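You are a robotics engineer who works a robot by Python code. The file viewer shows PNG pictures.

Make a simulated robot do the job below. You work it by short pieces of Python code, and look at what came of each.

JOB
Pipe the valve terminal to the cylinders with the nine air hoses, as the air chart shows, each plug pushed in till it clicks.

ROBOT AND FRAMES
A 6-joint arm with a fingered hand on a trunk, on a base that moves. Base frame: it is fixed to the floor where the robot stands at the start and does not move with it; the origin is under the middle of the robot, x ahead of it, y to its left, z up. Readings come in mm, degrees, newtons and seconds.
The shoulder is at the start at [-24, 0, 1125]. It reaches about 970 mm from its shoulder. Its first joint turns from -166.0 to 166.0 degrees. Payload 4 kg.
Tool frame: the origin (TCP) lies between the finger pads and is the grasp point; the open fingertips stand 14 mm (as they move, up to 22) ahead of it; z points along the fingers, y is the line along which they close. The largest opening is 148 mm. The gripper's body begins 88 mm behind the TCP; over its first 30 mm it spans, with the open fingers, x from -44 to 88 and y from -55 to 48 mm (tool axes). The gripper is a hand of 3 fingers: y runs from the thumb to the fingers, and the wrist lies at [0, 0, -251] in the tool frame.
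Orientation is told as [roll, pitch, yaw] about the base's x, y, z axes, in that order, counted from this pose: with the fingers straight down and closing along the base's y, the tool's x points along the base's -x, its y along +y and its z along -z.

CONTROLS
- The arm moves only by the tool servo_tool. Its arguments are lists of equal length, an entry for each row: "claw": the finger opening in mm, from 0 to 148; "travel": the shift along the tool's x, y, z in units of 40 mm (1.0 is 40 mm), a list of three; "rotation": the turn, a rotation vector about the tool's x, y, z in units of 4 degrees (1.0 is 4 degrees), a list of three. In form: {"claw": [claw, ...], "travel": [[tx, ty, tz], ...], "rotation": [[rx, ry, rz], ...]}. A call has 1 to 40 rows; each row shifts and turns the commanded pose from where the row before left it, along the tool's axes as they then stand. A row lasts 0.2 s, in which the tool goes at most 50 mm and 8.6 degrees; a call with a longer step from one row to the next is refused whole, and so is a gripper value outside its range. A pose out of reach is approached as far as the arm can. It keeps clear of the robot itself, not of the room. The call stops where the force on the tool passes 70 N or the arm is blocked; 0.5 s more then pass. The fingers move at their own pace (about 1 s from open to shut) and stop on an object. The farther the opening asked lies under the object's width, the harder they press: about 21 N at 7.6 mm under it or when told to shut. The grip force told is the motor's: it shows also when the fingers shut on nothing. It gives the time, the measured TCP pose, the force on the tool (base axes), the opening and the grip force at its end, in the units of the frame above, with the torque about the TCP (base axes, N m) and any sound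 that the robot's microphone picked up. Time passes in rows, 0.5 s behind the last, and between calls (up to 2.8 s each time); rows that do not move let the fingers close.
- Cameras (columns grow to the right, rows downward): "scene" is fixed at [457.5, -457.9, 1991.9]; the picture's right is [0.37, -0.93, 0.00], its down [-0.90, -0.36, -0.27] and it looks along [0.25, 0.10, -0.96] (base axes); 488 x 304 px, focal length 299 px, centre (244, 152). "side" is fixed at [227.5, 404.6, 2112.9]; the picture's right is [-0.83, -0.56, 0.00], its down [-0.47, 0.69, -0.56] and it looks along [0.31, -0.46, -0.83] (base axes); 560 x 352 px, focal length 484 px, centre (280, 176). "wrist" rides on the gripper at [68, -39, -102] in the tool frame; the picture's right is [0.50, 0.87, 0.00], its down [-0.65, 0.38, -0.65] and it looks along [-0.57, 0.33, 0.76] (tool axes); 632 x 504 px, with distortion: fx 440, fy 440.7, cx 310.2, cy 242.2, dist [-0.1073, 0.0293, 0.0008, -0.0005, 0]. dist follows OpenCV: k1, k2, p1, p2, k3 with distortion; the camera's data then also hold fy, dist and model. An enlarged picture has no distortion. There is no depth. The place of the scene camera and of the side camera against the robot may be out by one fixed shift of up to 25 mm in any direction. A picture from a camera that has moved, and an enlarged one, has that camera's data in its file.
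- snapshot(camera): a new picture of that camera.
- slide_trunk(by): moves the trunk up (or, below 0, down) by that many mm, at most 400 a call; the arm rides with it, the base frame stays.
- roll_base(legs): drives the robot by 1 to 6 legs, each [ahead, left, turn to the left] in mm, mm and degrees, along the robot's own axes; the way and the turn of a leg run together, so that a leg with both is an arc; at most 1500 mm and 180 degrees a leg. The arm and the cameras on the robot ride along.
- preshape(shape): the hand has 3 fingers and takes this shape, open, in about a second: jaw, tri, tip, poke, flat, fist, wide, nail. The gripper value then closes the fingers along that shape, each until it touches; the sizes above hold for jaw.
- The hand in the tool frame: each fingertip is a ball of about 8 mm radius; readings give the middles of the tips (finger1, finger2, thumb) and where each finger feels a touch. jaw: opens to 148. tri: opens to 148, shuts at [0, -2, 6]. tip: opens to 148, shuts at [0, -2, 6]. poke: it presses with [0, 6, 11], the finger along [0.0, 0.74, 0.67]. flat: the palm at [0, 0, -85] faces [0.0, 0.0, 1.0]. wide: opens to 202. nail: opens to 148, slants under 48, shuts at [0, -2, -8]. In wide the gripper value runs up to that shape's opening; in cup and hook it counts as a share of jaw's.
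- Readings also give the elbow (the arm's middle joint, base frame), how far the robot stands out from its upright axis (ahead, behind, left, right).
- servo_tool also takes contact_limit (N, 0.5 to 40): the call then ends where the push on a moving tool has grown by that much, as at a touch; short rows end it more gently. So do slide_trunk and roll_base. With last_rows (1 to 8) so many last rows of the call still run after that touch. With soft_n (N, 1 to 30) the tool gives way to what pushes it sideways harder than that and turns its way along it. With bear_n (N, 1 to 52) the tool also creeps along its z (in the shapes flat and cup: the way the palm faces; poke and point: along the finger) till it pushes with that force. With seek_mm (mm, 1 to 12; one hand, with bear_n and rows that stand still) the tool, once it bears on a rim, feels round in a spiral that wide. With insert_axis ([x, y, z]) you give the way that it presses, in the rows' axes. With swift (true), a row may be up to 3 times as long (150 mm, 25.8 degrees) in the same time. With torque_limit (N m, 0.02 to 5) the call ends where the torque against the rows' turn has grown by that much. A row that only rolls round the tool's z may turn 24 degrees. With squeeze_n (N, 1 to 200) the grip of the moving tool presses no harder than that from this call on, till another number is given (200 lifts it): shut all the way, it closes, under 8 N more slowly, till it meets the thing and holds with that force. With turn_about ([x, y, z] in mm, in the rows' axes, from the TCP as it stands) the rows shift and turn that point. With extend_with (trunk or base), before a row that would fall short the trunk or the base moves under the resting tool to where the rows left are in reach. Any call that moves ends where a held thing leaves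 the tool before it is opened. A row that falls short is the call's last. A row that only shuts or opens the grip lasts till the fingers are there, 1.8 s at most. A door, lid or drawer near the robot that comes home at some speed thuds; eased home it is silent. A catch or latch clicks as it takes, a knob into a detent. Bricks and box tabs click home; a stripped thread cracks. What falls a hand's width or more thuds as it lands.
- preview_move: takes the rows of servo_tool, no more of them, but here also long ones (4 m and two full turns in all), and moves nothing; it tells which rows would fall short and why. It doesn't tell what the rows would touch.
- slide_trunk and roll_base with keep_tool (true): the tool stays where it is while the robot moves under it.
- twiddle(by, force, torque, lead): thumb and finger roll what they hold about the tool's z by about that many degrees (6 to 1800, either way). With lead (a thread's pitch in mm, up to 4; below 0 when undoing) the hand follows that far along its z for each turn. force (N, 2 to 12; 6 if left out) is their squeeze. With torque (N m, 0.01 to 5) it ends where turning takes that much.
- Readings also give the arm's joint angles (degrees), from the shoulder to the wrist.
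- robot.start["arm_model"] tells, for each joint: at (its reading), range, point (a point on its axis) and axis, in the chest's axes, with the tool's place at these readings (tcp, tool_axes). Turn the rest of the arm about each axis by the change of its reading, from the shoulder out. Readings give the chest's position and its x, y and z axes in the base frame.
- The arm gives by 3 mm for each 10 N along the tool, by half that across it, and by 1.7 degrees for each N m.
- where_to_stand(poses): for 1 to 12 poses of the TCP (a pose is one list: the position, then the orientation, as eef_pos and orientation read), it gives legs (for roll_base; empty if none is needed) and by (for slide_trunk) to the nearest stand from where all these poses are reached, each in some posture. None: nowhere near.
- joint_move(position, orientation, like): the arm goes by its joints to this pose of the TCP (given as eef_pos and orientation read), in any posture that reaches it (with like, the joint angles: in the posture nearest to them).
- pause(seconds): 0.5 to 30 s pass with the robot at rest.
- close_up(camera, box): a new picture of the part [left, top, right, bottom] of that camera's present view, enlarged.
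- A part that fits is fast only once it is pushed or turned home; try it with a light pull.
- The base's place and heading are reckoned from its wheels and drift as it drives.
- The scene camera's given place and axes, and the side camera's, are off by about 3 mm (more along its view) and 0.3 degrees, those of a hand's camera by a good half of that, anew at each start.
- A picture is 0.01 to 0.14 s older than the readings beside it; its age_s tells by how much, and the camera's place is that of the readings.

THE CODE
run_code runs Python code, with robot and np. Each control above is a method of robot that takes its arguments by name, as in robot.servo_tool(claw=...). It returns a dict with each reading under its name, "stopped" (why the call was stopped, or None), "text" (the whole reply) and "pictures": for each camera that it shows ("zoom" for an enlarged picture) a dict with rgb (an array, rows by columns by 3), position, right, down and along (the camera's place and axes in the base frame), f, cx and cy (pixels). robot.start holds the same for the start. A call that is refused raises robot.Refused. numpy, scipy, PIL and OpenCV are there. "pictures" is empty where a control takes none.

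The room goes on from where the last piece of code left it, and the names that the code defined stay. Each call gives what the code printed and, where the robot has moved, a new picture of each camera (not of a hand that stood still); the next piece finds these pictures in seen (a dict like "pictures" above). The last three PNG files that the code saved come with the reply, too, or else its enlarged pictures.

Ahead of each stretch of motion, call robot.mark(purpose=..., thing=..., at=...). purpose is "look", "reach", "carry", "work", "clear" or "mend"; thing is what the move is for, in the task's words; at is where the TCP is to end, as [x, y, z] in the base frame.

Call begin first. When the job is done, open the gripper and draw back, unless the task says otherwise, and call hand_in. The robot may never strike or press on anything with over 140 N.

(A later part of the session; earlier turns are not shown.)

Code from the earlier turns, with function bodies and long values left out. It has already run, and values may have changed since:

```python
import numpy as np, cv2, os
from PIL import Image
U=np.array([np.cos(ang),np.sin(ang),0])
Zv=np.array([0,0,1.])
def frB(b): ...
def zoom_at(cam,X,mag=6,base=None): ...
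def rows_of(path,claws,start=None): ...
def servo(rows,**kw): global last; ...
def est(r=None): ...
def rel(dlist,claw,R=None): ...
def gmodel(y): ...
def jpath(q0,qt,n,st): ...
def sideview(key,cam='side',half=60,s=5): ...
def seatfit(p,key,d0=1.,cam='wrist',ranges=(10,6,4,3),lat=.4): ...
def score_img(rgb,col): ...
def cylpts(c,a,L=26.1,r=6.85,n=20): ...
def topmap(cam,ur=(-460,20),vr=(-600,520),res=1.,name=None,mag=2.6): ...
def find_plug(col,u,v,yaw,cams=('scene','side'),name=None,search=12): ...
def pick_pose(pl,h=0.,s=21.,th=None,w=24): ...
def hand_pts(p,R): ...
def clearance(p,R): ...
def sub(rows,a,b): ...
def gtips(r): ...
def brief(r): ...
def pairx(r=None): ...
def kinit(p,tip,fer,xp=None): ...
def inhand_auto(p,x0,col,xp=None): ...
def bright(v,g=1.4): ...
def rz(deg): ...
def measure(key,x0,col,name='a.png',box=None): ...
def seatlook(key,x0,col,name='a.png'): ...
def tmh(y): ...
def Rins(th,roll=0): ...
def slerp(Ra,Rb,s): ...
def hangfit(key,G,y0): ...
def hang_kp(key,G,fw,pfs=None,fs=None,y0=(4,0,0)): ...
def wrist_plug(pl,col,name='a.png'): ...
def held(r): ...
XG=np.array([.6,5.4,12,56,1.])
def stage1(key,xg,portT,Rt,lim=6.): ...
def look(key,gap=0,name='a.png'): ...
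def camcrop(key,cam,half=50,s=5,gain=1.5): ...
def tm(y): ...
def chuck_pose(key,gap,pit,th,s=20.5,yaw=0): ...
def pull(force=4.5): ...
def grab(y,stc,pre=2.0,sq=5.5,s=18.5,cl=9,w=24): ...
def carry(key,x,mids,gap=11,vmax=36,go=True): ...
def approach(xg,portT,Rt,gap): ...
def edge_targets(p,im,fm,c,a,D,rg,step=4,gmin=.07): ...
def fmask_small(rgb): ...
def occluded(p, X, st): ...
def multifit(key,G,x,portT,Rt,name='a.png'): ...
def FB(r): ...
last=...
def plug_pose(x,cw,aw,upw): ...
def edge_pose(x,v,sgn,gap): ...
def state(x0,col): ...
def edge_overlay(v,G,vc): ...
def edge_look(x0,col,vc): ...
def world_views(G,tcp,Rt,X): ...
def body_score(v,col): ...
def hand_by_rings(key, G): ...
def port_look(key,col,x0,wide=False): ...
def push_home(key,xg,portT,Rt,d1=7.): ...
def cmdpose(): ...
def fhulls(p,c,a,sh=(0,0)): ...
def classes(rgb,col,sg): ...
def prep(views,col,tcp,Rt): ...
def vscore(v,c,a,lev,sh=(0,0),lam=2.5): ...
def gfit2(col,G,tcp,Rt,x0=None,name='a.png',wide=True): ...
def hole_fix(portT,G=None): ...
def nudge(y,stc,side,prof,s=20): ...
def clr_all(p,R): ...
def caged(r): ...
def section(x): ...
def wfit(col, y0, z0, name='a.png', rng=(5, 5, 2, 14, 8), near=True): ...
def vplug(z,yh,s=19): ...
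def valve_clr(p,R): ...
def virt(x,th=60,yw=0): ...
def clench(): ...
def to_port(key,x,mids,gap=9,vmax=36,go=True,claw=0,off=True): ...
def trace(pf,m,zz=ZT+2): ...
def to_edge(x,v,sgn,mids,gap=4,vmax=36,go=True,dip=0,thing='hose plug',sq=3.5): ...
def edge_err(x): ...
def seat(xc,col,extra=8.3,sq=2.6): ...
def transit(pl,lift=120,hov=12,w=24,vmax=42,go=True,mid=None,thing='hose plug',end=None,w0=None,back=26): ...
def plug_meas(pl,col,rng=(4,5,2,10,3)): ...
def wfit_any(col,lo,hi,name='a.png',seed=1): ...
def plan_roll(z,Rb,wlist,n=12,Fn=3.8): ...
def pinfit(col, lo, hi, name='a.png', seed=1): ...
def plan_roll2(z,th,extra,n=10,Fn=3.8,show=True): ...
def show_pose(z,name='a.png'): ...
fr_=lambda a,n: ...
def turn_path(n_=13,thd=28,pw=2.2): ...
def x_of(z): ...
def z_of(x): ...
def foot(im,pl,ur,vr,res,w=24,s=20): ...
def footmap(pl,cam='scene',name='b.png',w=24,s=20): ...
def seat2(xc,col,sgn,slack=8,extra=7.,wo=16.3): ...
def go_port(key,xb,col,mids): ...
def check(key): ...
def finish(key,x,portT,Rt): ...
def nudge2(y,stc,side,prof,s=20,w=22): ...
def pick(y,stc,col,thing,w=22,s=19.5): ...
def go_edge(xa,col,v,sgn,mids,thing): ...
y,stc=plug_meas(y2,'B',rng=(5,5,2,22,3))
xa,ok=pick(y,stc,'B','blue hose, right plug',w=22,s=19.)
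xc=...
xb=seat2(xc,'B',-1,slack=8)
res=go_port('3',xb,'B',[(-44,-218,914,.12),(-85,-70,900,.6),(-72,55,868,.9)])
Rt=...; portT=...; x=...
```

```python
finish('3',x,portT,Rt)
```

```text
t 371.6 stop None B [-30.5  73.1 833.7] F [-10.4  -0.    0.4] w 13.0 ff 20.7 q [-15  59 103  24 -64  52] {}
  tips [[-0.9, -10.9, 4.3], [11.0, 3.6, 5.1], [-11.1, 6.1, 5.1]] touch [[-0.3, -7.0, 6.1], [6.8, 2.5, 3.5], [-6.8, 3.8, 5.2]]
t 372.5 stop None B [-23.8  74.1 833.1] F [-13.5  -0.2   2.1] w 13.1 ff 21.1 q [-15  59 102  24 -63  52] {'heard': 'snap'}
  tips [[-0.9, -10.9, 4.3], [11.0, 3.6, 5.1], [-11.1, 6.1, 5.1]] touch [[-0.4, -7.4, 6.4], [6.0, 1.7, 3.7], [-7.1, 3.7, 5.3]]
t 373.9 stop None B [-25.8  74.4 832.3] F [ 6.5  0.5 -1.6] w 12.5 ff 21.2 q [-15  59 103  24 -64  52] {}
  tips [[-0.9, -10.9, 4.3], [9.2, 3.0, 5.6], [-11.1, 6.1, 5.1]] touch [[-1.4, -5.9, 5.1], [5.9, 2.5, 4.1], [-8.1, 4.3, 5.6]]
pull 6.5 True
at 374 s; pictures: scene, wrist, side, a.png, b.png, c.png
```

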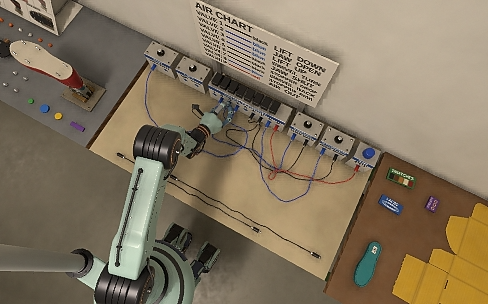

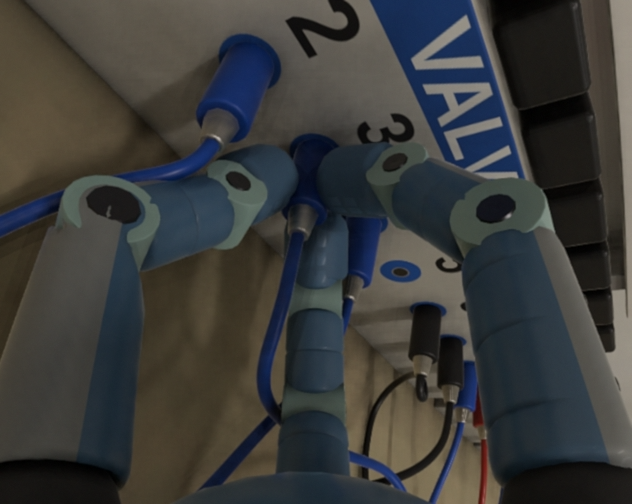

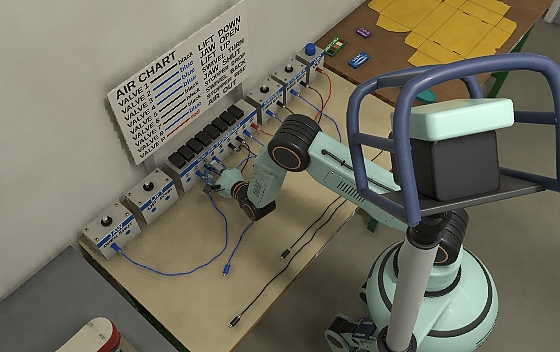

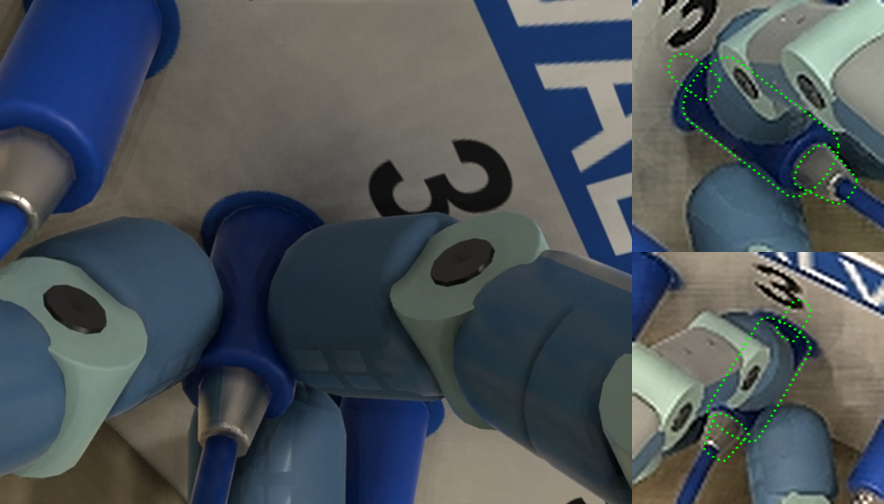

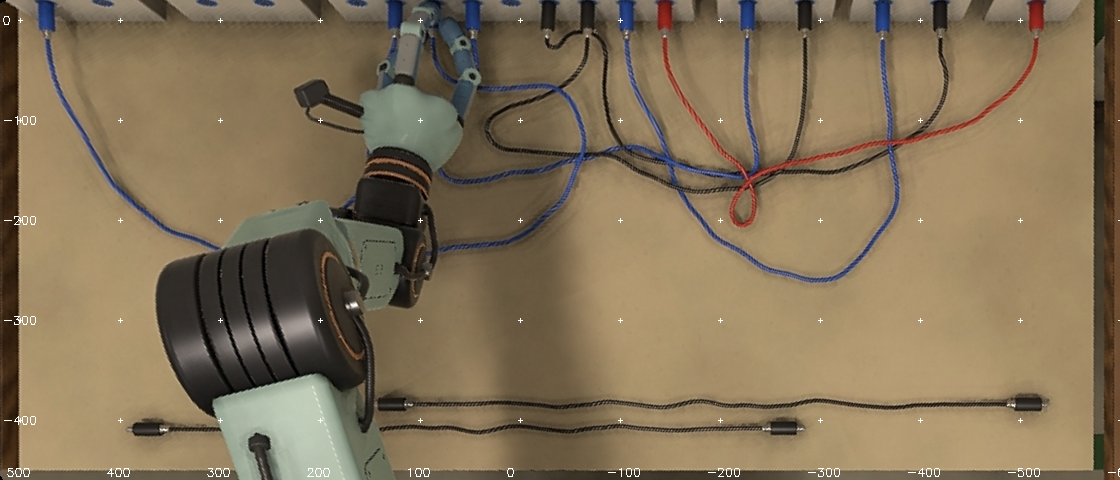

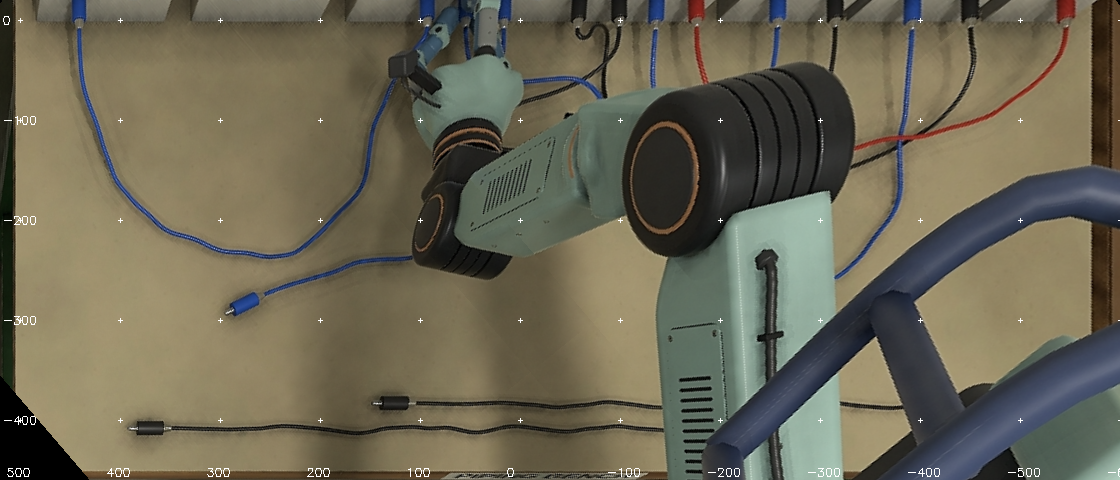

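```python
pl=find_plug('B',-283,277,118,name='a.png',search=8,cams=('side',));print(pl)
footmap(pl,cam='side',w=22)
transit(pl,hov=13,w=22,w0=21,back=32,go=False);
```

```text
side [-285.2  277.   116.6] fill 0.76 edge [-285.4  277.1  116.1] [0.26, 0.07, 0.05] [6, 31, 5]
[-285.35  277.14  116.09]
20 jmin [ -16.   43.   93. -119.  -69.   52.    0.] jmax [  1.  59. 120.  24. -57.  86.   0.] dq [ 3.  5.  6. 11.  3.  3.  0.] clear 49 61
at 374 s; pictures: a.png, b.png
```

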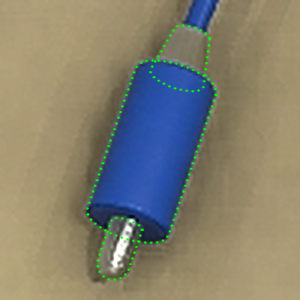

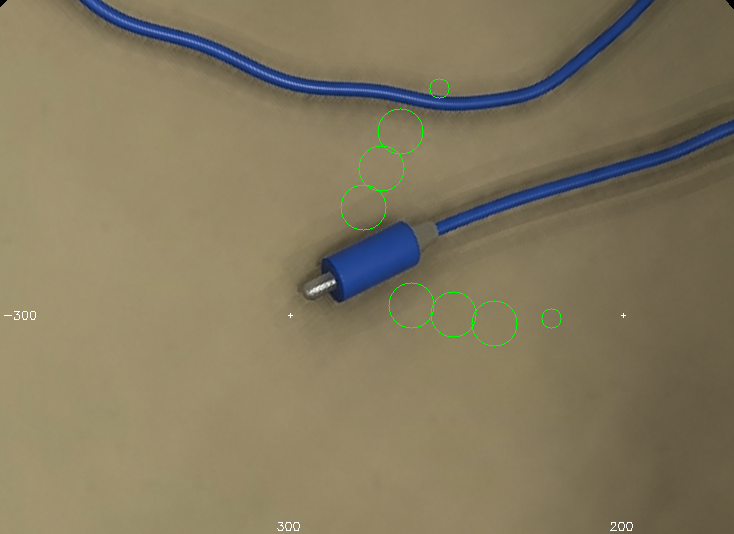

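```python
robot.mark(purpose='clear',thing='blue hose plug in port 3',at=(est()[0]-U*32).tolist())
transit(pl,hov=13,w=22,w0=21,back=32,thing='blue hose, left plug')
y,stc=plug_meas(pl,'B');print(y)
```

```text
20 jmin [ -16.   43.   93. -119.  -69.   52.    0.] jmax [  1.  59. 120.  24. -57.  86.   0.] dq [ 3.  5.  6. 11.  3.  3.  0.] clear 49 61
t 378.2 stop None B [-281.7  270.6  812.4] F [ 0.1 -0.4  0.3] w 21.6 ff 0.1 q [ -11   57   92 -119  -64   86] {}
  tips [[0.0, -18.1, 5.9], [16.7, 9.7, 5.5], [-16.5, 8.8, 6.5]] touch []
[-281.7  270.5  812.9] [-281.9  270.1  813. ]
wfit [-286.3  278.1  787.6  103.7    2.9] 60
[-286.25  278.06  103.73    0.7 ]
at 378 s; pictures: scene, wrist, side, a.png
```

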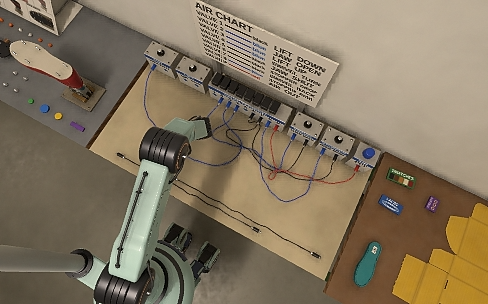

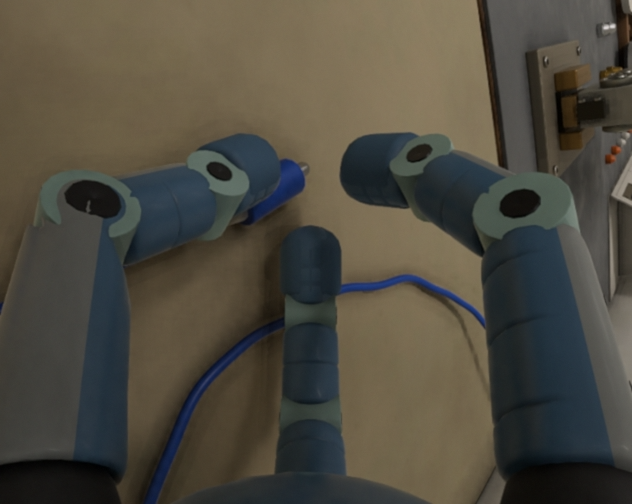

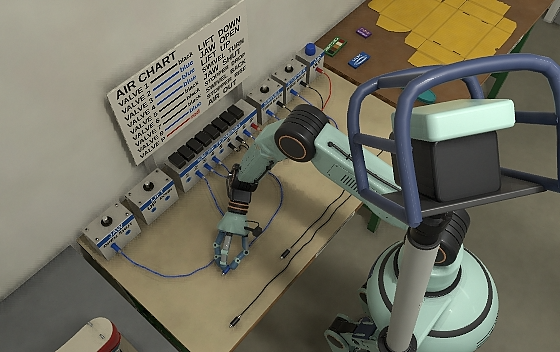

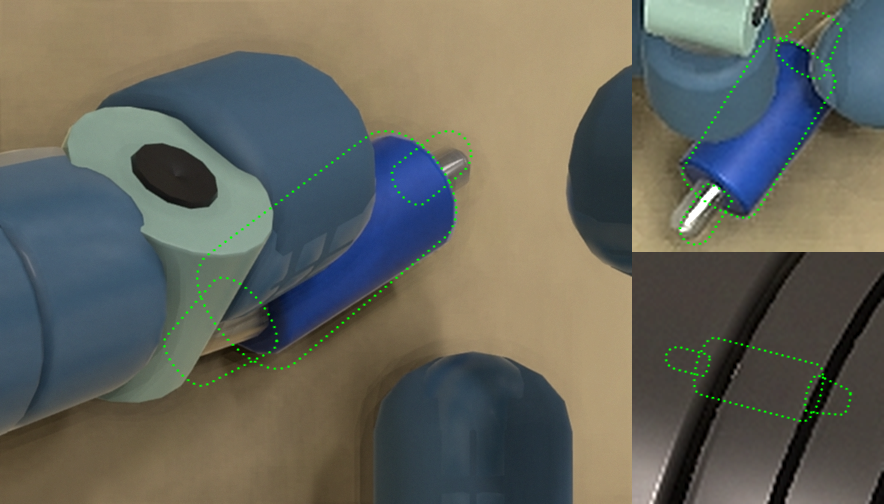

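```python
topmap('scene',name='b.png');topmap('side',name='c.png')
X=frB([-200,130,810]);Image.fromarray(bright(zoom_at('side',X,3.2)['rgb'])).save('a.png')
```

```text
at 378 s; pictures: b.png, c.png, a.png
```

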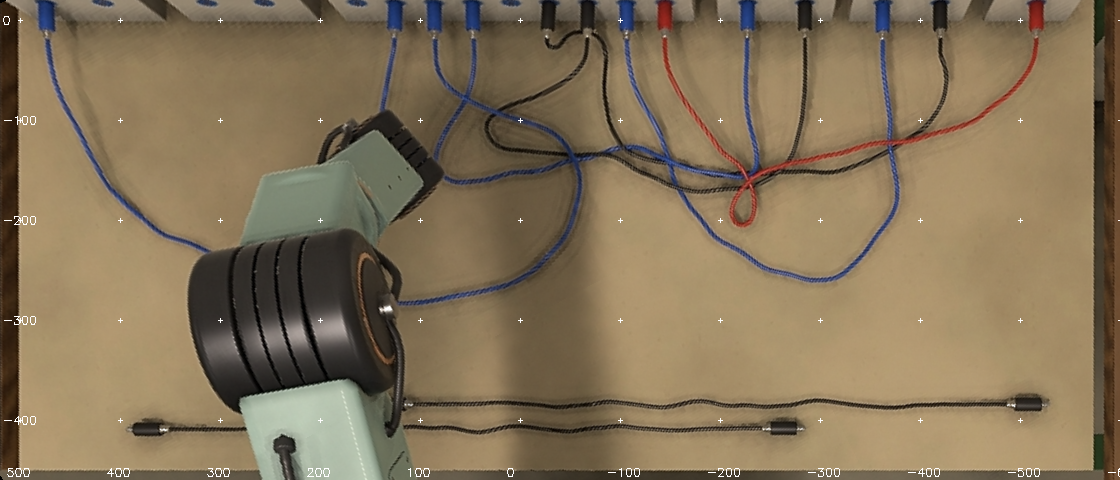

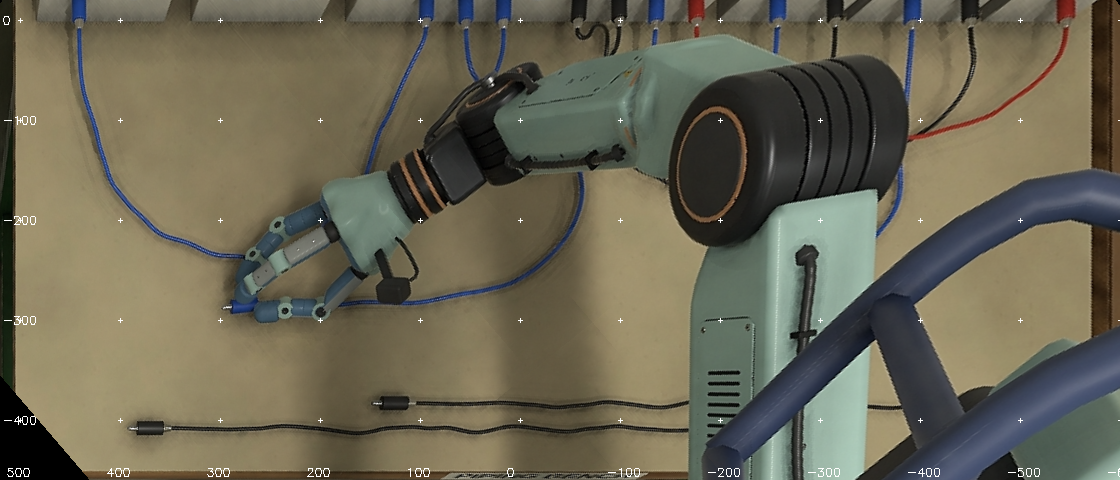

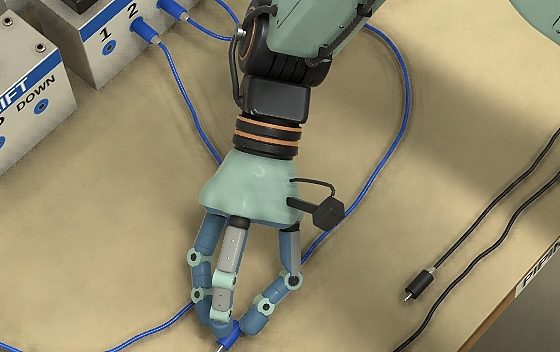

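```python
y,stc=plug_meas(np.array([-286.5,278,95]),'B',rng=(4,5,2,12,3));print(y)
```

```text
wfit [-287.1  277.6  788.1   96.5    0.2] 130
[-287.07  277.58   96.48    1.2 ]
at 378 s; pictures: a.png
```

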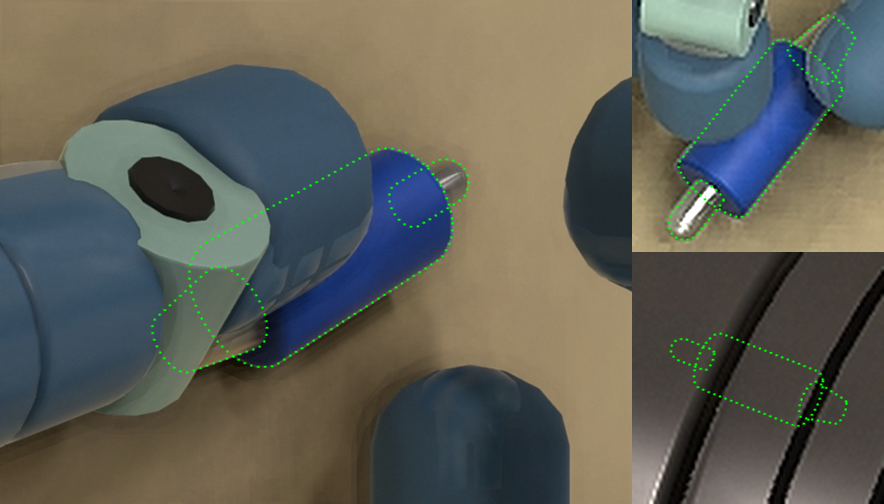

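```python
ph,Rh=pick_pose(y,9,s=19.5);p0,Ra=stc
robot.mark(purpose='reach',thing='blue hose, left plug',at=pick_pose(y,0,s=19.5)[0].tolist())
r=servo(rows_of([(p0+(ph-p0)*f*np.array([1,1,f]),slerp(Ra,Rh,f)) for f in (.36,.72,1)],22,stc))
y,stc=plug_meas(y,'B');print(y)
xa,ok=pick(y,stc,'B','blue hose, left plug',w=22,s=19.)
if ok:
    xc=go_edge(xa,'B',252,+1,[(-250,268,880,.3),(-135,250,930,.65),(-58,246,934,.87)],'blue hose plug')
```

```text
t 379.2 stop None B [-287.1  269.7  809.2] F [ 0.1 -0.1 -0.2] w 21.6 ff 0.1 q [-10  52 109 -95 -55  74] {}
  tips [[0.0, -18.1, 5.9], [16.7, 9.7, 5.5], [-16.5, 8.8, 6.5]] touch []
wfit [-286.5  277.7  787.    96.3    0.6] 278
[-286.49  277.73   96.32    0.16]
t 380.4 stop None B [-286.   269.2  798.5] F [-0.4  1.3  4.8] w 21.7 ff 0.1 q [-11  54 108 -95 -54  74] {}
  tips [[0.0, -18.1, 5.9], [16.2, 8.9, 6.1], [-15.9, 9.1, 6.5]] touch [None, [19.1, 16.7, 10.8], [-13.9, 13.8, 15.0]]
t 381.3 stop None B [-287.1  269.6  798.5] F [-0.7 -0.   1.2] w 20.0 ff 3.1 q [-11  54 108 -95 -54  74] {}
  tips [[-0.3, -14.3, 3.5], [14.7, 5.9, 5.1], [-13.0, 7.6, 5.6]] touch [None, [6.6, 8.1, 5.3], [-8.7, 10.2, 9.6]]
inhand [ 0.96  4.2  12.22 55.56  0.85] sd [0.26 0.19 0.43 0.58 0.39] [0.48, 0.49, 0.41] [11, 42, 25] tip [ 1.29 -8.43 30.64]
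  pair up 1.8 s 20.1; third up 20.2 s 9.7
plug(u,z-ZE) [-287.1, -102.2] tips [[-288.6, -82.1], [-272.7, -99.7], [-300.2, -101.3]] angle,dist [(87, 20.2), (10, 14.1), (4, 13.9)]
pinch ok True
12 jmin [-11.  41.  77. -95. -55.  52.   0.] jmax [ -5.  58. 113. -82. -53.  75.   0.] dq [1. 4. 6. 4. 1. 6. 0.] clear [109, 79, 48, 17, -6, -10] valves 21
t 382.4 stop stopped in row 4: the held thing left the tool; the commanded pose is now the measured one B [-281.4  270.2  830.4] F [ 0.1 -0.1 -0.4] w 16.4 ff 3.1 q [-10  49 110 -95 -54  74] {'stopped in row 4': 'the held thing left the tool; the commanded pose is now the measured one'}
  tips [[-0.4, -12.6, 4.0], [12.2, 6.1, 4.8], [-12.1, 6.9, 4.9]] touch []
[-281.2  269.8  830.5] [-15.9 243.9 905. ]
at 382 s; pictures: scene, wrist, side, a.png, b.png
```

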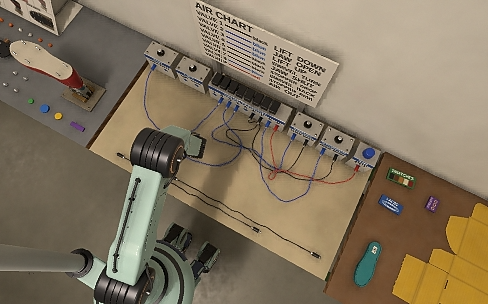

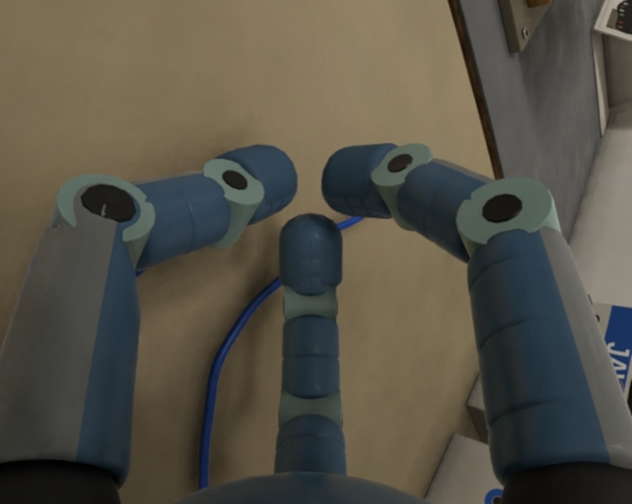

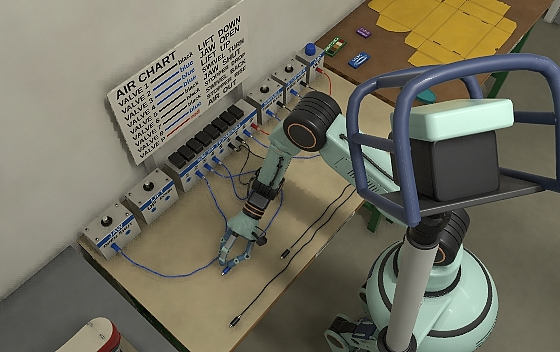

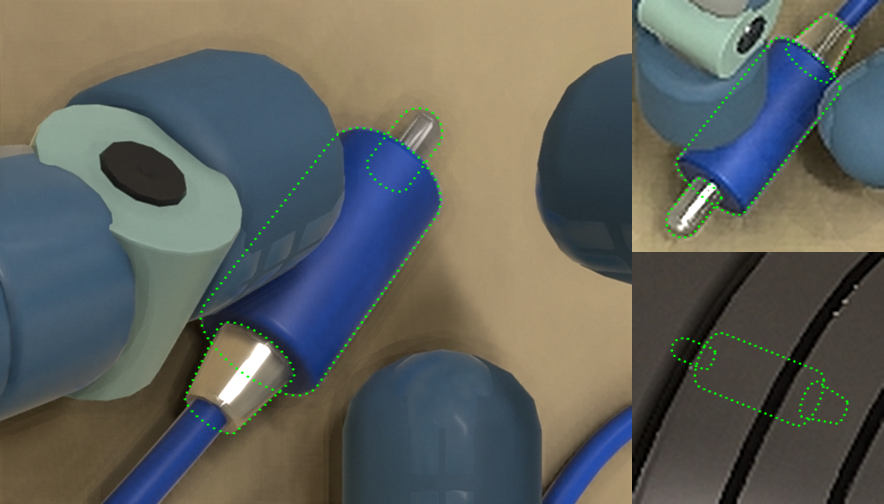

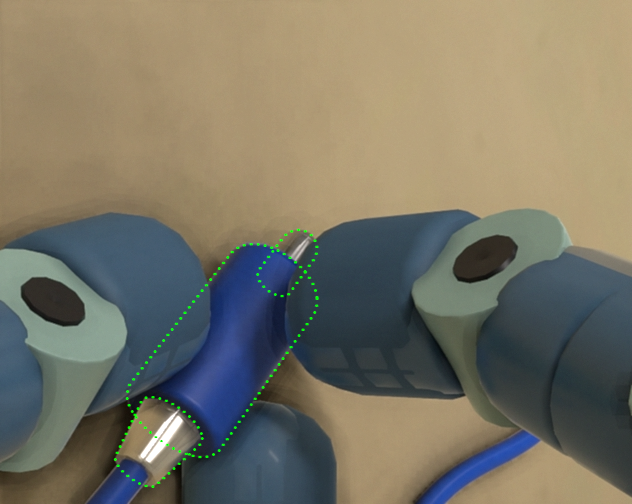

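```python
pl=find_plug('B',-287,278,97,name='a.png',search=8,cams=('side',));print(pl)
footmap(pl,cam='side',w=22)
```

```text
side [-287.   275.9   91.4] fill 0.48 edge [-287.   276.9   91.6] [0.5, 0.06, None] [6, 25, 0]
[-287.01  276.94   91.63]
at 383 s; pictures: a.png, b.png
```

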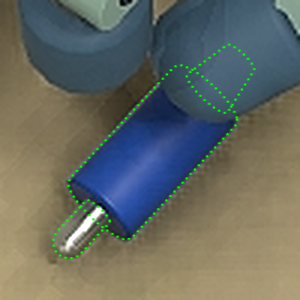

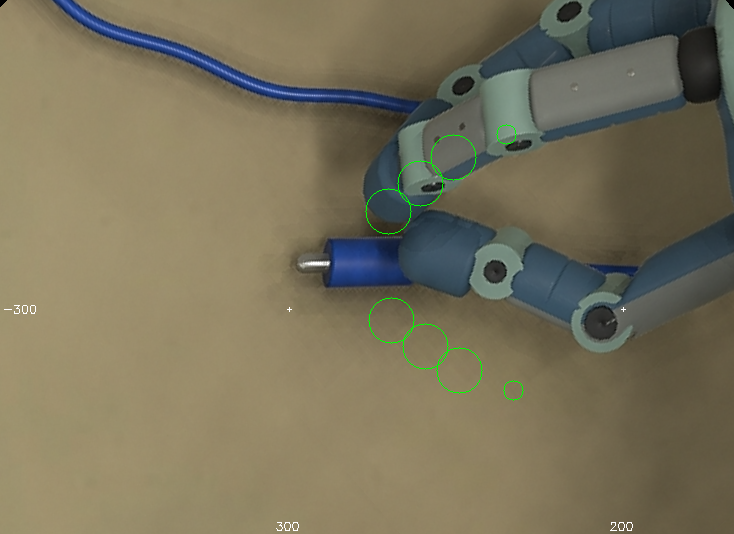

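```python
def pairgap():
    t=np.array(last['fingertips']);return float(np.linalg.norm(t[1]-t[2]))
def pick(y,stc,col,thing,w=22,s=19.5,purpose='reach'):
    y=np.array(y,float);y[3]=0.
    robot.mark(purpose=purpose,thing=thing,at=pick_pose(y,0,s=s)[0].tolist())
    r=grab(y,stc,pre=3,sq=4.4,s=s,w=w)
    if pairgap()>27.1: r=servo(rel([Zv*.6,[0,0,0]],[8,8]),squeeze_n=5)
    xa,v=state(XG,col);Image.fromarray(v).save('b.png');section(xa)
    c,a,_=gmodel(xa);pr=np.mean(last['fingertips'][1:],0);s_=13-(pr-c)@a;ok=held(r) and edge_err(xa)[2]<3 and 17.5<s_<23.5 and abs(xa[4])<8 and 44<xa[3]<64 and pairgap()<27.2
    print('pinch ok',ok,round(pairgap(),1));return xa,ok
ph,Rh=pick_pose(pl,10,s=19.5);p0,Ra=est()
robot.mark(purpose='mend',thing='blue hose, left plug (slipped; pinch again)',at=pick_pose(pl,0,s=19.5)[0].tolist())
r=servo(rows_of([(p0+(ph-p0)*np.array([f**.5,f**.5,f*f]),slerp(Ra,Rh,f)) for f in (.4,.75,1)],22,cmdpose()))
y,stc=plug_meas(pl,'B');print(y)
xa,ok=pick(y,stc,'B','blue hose, left plug',w=22,s=19.,purpose='mend')
```

```text
t 383.9 stop None B [-287.4  269.3  809.3] F [ 0.3 -0.4 -0.4] w 22.0 ff 0.0 q [-11  52 112 -89 -54  71] {}
  tips [[-0.4, -19.1, 6.4], [15.9, 9.3, 6.2], [-16.6, 9.1, 6.4]] touch []
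wfit [-286.5  277.4  787.8   91.4    0.1] 321
[-286.46  277.45   91.42    0.96]
t 385.0 stop None B [-286.6  270.2  800.3] F [-0.1  0.3  1.9] w 22.1 ff 0.0 q [-11  53 111 -87 -54  70] {}
  tips [[-0.4, -19.1, 6.4], [15.9, 9.3, 6.2], [-16.6, 9.1, 6.4]] touch [None, None, [-14.7, 14.5, 15.0]]
t 386.0 stop None B [-286.3  270.   798.4] F [-1.   0.2  2.8] w 18.0 ff 4.3 q [-11  54 111 -87 -54  70] {}
  tips [[0.8, -11.2, 3.4], [14.3, 5.1, 4.9], [-12.3, 7.2, 4.8]] touch [None, [6.9, 6.8, 6.1], [-8.0, 10.5, 8.2]]
inhand [ 0.97  4.43 11.42 54.9  -1.16] sd [0.26 0.19 0.43 0.58 0.41] [0.55, 0.38, 0.12] [14, 36, 26] tip [ 0.51 -8.42 29.69]
  pair up 2.3 s 19.4; third up 17.4 s 10.6
plug(u,z-ZE) [-285.8, -102.2] tips [[-285.9, -84.7], [-272.3, -99.1], [-298.9, -100.8]] angle,dist [(89, 17.4), (14, 13.6), (6, 13.5)]
pinch ok True 26.7
at 386 s; pictures: scene, wrist, side, a.png, b.png
```

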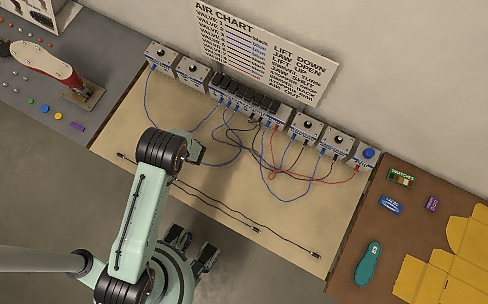

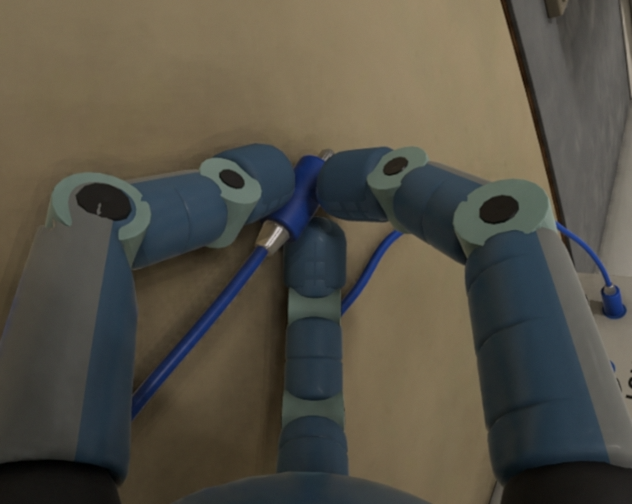

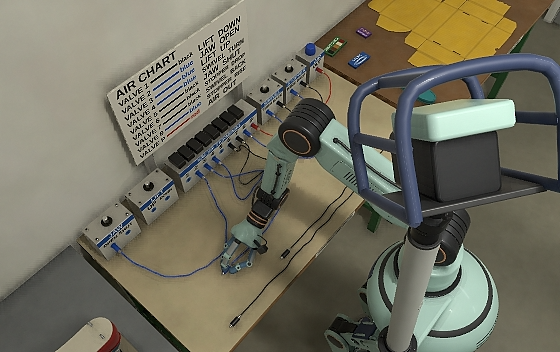

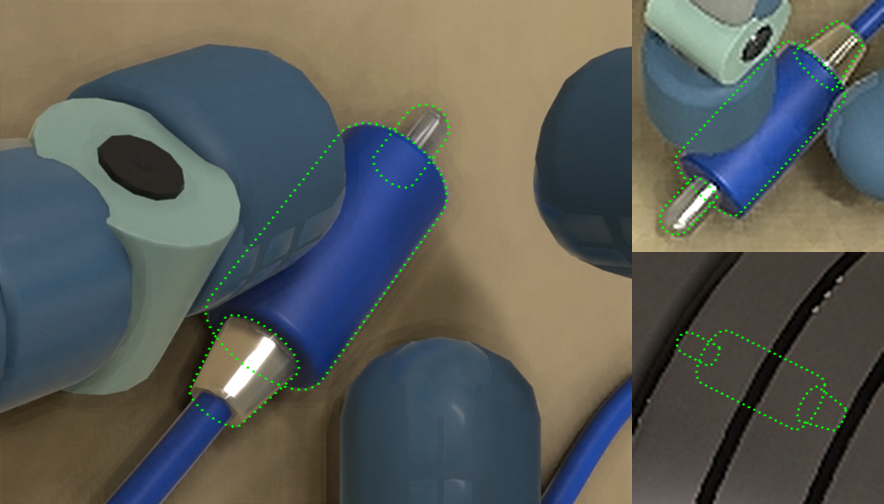

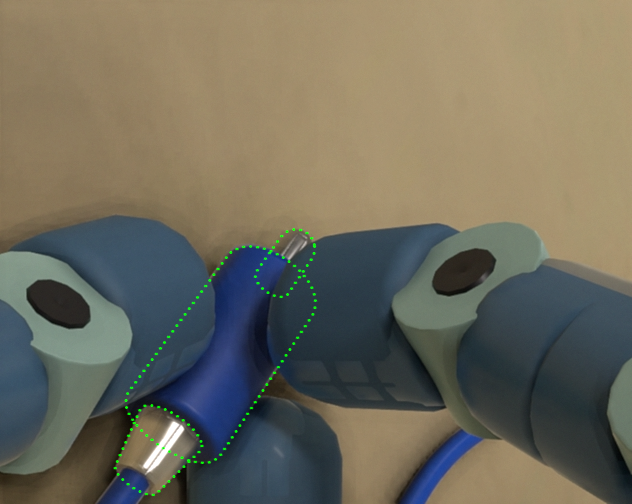

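```python
xc=go_edge(xa,'B',252,+1,[(-250,268,880,.3),(-135,250,930,.65),(-58,246,934,.87)],'blue hose plug')
```

```text
12 jmin [-11.  41.  77. -88. -55.  51.   0.] jmax [ -5.  58. 115. -82. -53.  72.   0.] dq [1. 4. 7. 3. 1. 6. 0.] clear [110, 80, 48, 17, -6, -10] valves 22
t 388.9 stop None B [-16.  246.  906.4] F [ 0.5  0.1 -1.5] w 14.3 ff 3.4 q [ -5  58  77 -82 -55  51] {}
  tips [[-0.5, -10.2, 3.3], [12.9, 6.2, 6.2], [-12.2, 8.0, 6.1]] touch [None, [6.3, 8.0, 6.6], [-6.4, 9.0, 5.6]]
[-15.4 246.1 906.6] [-16.  244.7 904.7]
inhand [ 0.76  4.86 12.87 53.94  1.72] sd [0.2  0.14 0.34 0.49 0.31] [0.47, 0.46, 0.05] [13, 48, 25] tip [ 1.42 -8.28 30.92]
  pair up 2.2 s 19.7; third up 17.8 s 11.9
gap 4.6 lat 1.4 dir [-0.03  1.    0.08]
plug(u,z-ZE) [-7.1, 9.2] tips [[-20.7, 20.9], [-0.3, 19.5], [-16.9, 0.5]] angle,dist [(87, 17.9), (12, 12.7), (8, 12.9)]
[4.1 1.2 2.2]
at 389 s; pictures: scene, wrist, side, a.png
```

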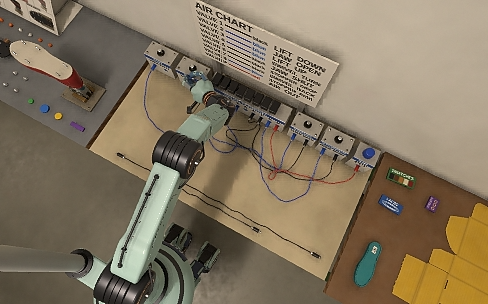

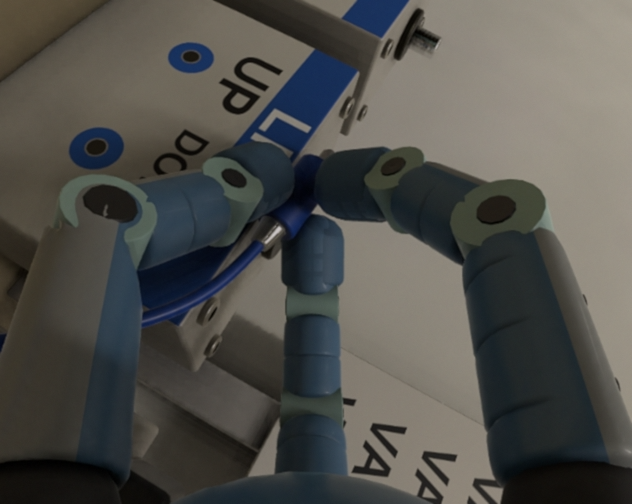

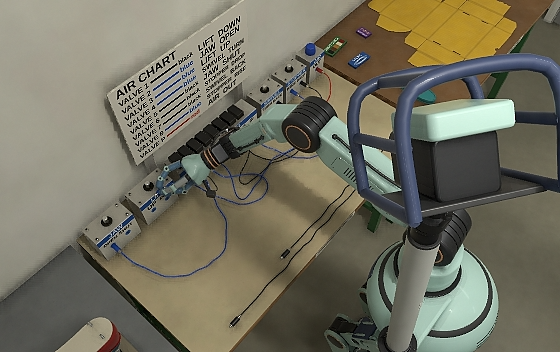

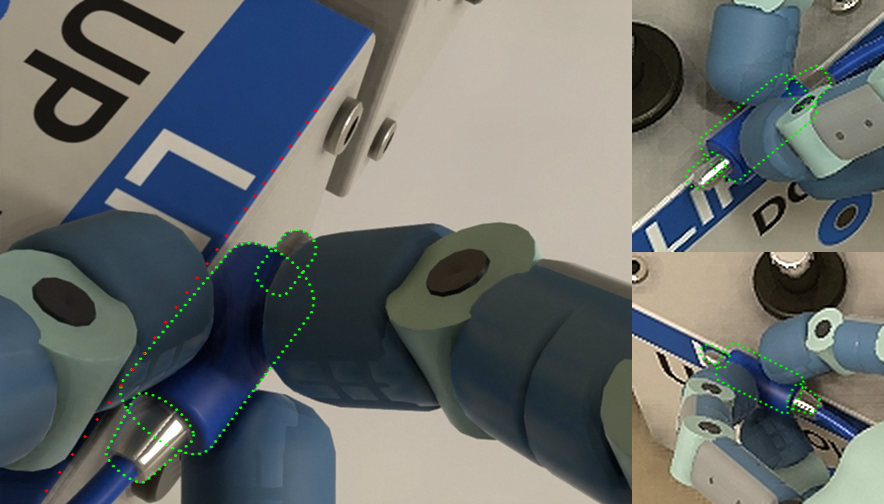

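```python
xb=seat2(xc,'B',+1,slack=2)
```

```text
t 390.9 stop None B [ -9.7 244.1 897.6] F [-0.8  0.9  0.8] w 15.7 ff 2.5 q [ -5  60  74 -83 -55  52] {}
  tips [[-0.0, -14.4, 5.1], [11.3, 7.2, 4.7], [-12.2, 8.0, 6.1]] touch [[0.9, -8.4, 8.4], [5.8, 4.5, 5.3], [-6.6, 5.9, 4.0]]
wfit [ -6.6 254.4 895.6  87.3   4.2] 478 touch s [np.float64(12.3), np.float64(21.5), np.float64(24.3)] dir [0.05 1.   0.07] in hand [ 0.2 -3.1 11. ] [ 0.08 -0.54  0.84]
[ 0.2 -3.1 11.  57.1  4.5]
plug(u,z-ZE) [-6.6, 5.3] tips [[-15.8, 14.1], [5.0, 9.4], [-10.6, -8.4]] angle,dist [(88, 12.8), (-26, 13.0), (-27, 13.3)]
at 391 s; pictures: scene, wrist, side, a.png
```

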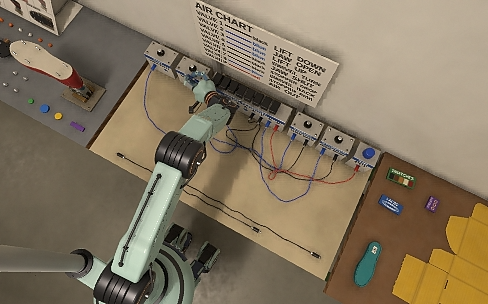

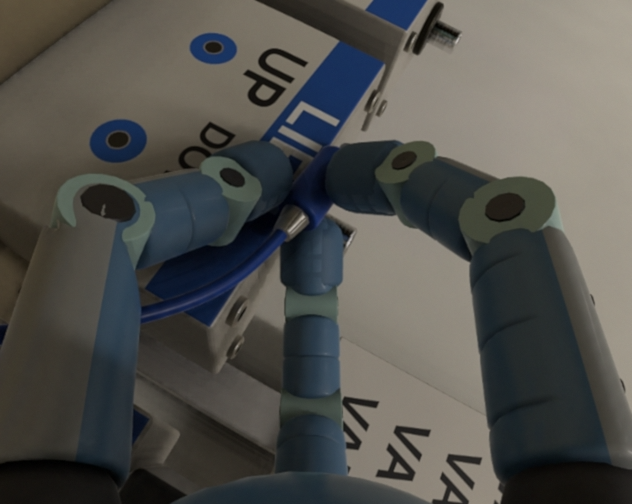

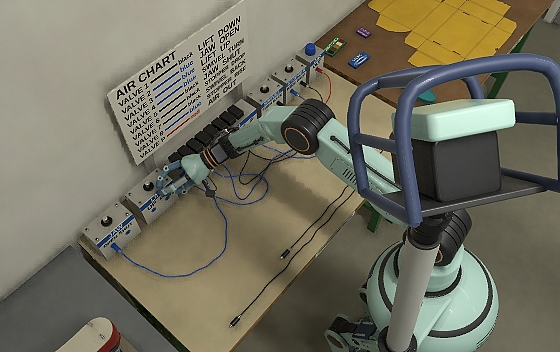

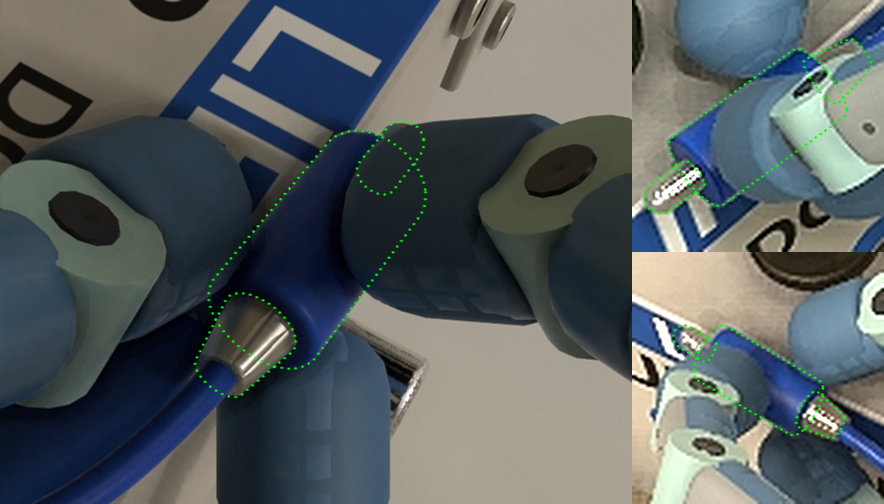

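```python
res=go_port('LU',xb,'B',[(-42,250,912,.15),(-68,285,878,.62)])
if res: x,portT,Rt=res
```

```text
t 391.8 stop None B [-10.1 243.5 897.4] F [-3.6  0.7  1.5] w 15.4 ff 15.7 q [ -5  60  74 -83 -56  52] {}
  tips [[0.0, -12.1, 4.5], [11.5, 4.9, 4.2], [-11.9, 6.8, 5.3]] touch [[-0.2, -9.1, 9.9], [6.4, 3.0, 4.0], [-5.7, 5.1, 3.4]]
17 jmin [-34.  52.  74. -83. -65.  36.   0.] jmax [ -5.  63. 105.  37. -55.  52.   0.] dq [ 3.  3.  7. 11.  2.  4.  0.] clear [-10, -10, -10, -10, 4, 19, 28, 32, 36, 41, 45, 47, 48, 46, 41, 30, 22] 28 valves 13
t 395.6 stop None B [-43.2 290.1 833.1] F [-0.7  0.2 -0.3] w 14.0 ff 14.6 q [-34  63  90  37 -57  44] {}
  tips [[-0.2, -9.9, 3.8], [10.7, 5.5, 6.4], [-11.9, 6.8, 5.3]] touch [[0.4, -5.5, 6.6], [7.6, 3.8, 3.6], [-6.5, 4.9, 4.1]]
rings [('LU', [0.7, -0.7, 0.9])]
gfit2 [ 0.8 -0.8 12.6 70.1  2. ] z [ 0.   1.3  8.3 70.1  2.   0.  -0.1  0.1 -0. ] score 402 finger s [18.2, 20.6, 22.9] tip [ 1.6 -8.4 33.6]
port-tip [ 8.39  0.88 -0.95] dir [1.   0.01 0.03]
hole off [-0.09  0.13] axes [6.2 7.6]
plug(u,z-ZE) [-30.5, -60.2] tips [[-36.1, -48.7], [-37.9, -64.2], [-40.3, -65.1]] angle,dist [(87, 11.6), (-21, 10.8), (-20, 13.2)]
at 396 s; pictures: scene, wrist, side, a.png
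```

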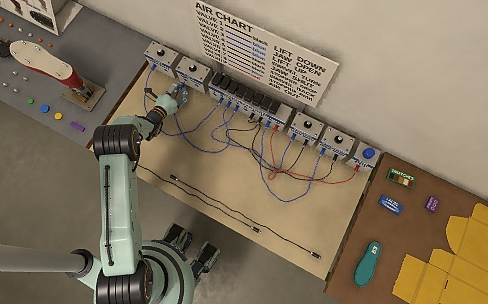

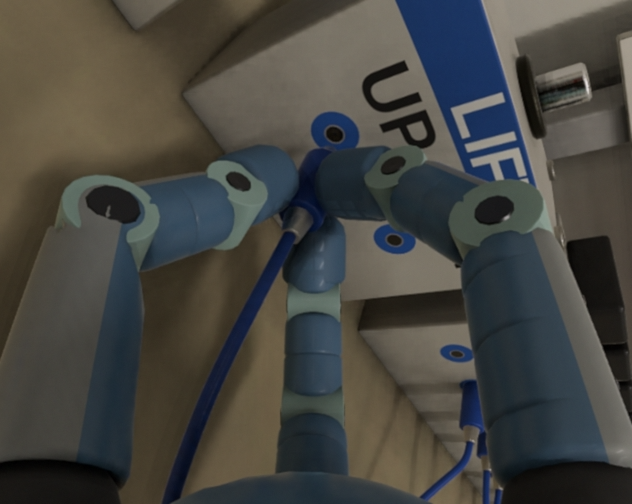

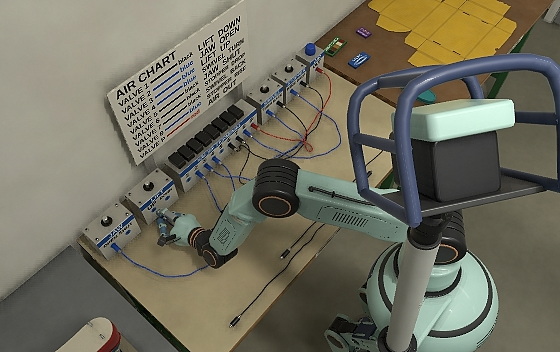

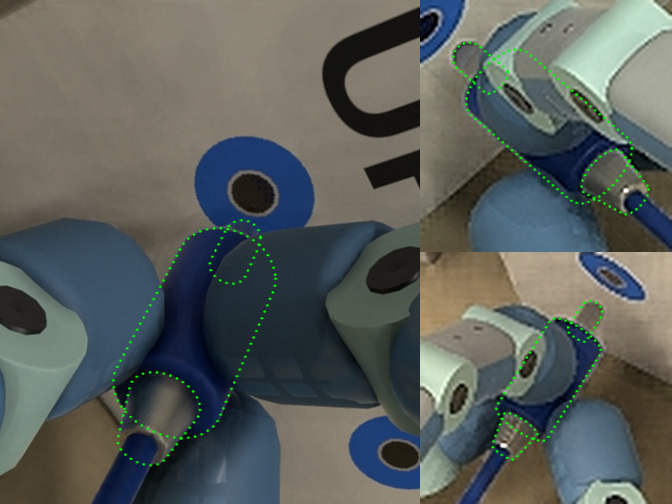

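```python
finish('LU',x,portT,Rt)
```

```text
t 397.3 stop None B [-30.9 291.9 835.2] F [-4.5  0.   1.6] w 14.3 ff 21.2 q [-34  63  88  38 -54  42] {}
  tips [[-0.2, -9.9, 3.8], [11.5, 5.0, 3.9], [-11.9, 6.8, 5.3]] touch [[0.2, -6.0, 7.0], [6.3, 4.9, 4.5], [-6.8, 5.0, 3.4]]
t 398.3 stop None B [-24.5 291.8 834.3] F [-9.3  0.6 -0.6] w 14.5 ff 21.2 q [-33  63  87  38 -52  41] {'heard': 'snap'}
  tips [[0.7, -9.3, 2.7], [11.5, 5.0, 3.9], [-11.9, 6.8, 5.3]] touch [[0.7, -4.8, 5.0], [7.1, 4.2, 4.0], [-6.4, 4.7, 3.7]]
t 399.1 stop None B [-26.1 291.4 834.8] F [ 4.6  0.6 -1.1] w 14.2 ff 20.9 q [-33  63  87  38 -53  42] {}
  tips [[-0.6, -10.5, 4.3], [10.7, 5.6, 4.6], [-11.9, 6.8, 5.3]] touch [[0.6, -6.0, 6.0], [7.3, 4.2, 4.4], [-6.7, 5.2, 3.9]]
pull 4.6 True
at 399 s; pictures: scene, wrist, side, a.png, b.png, c.png
```

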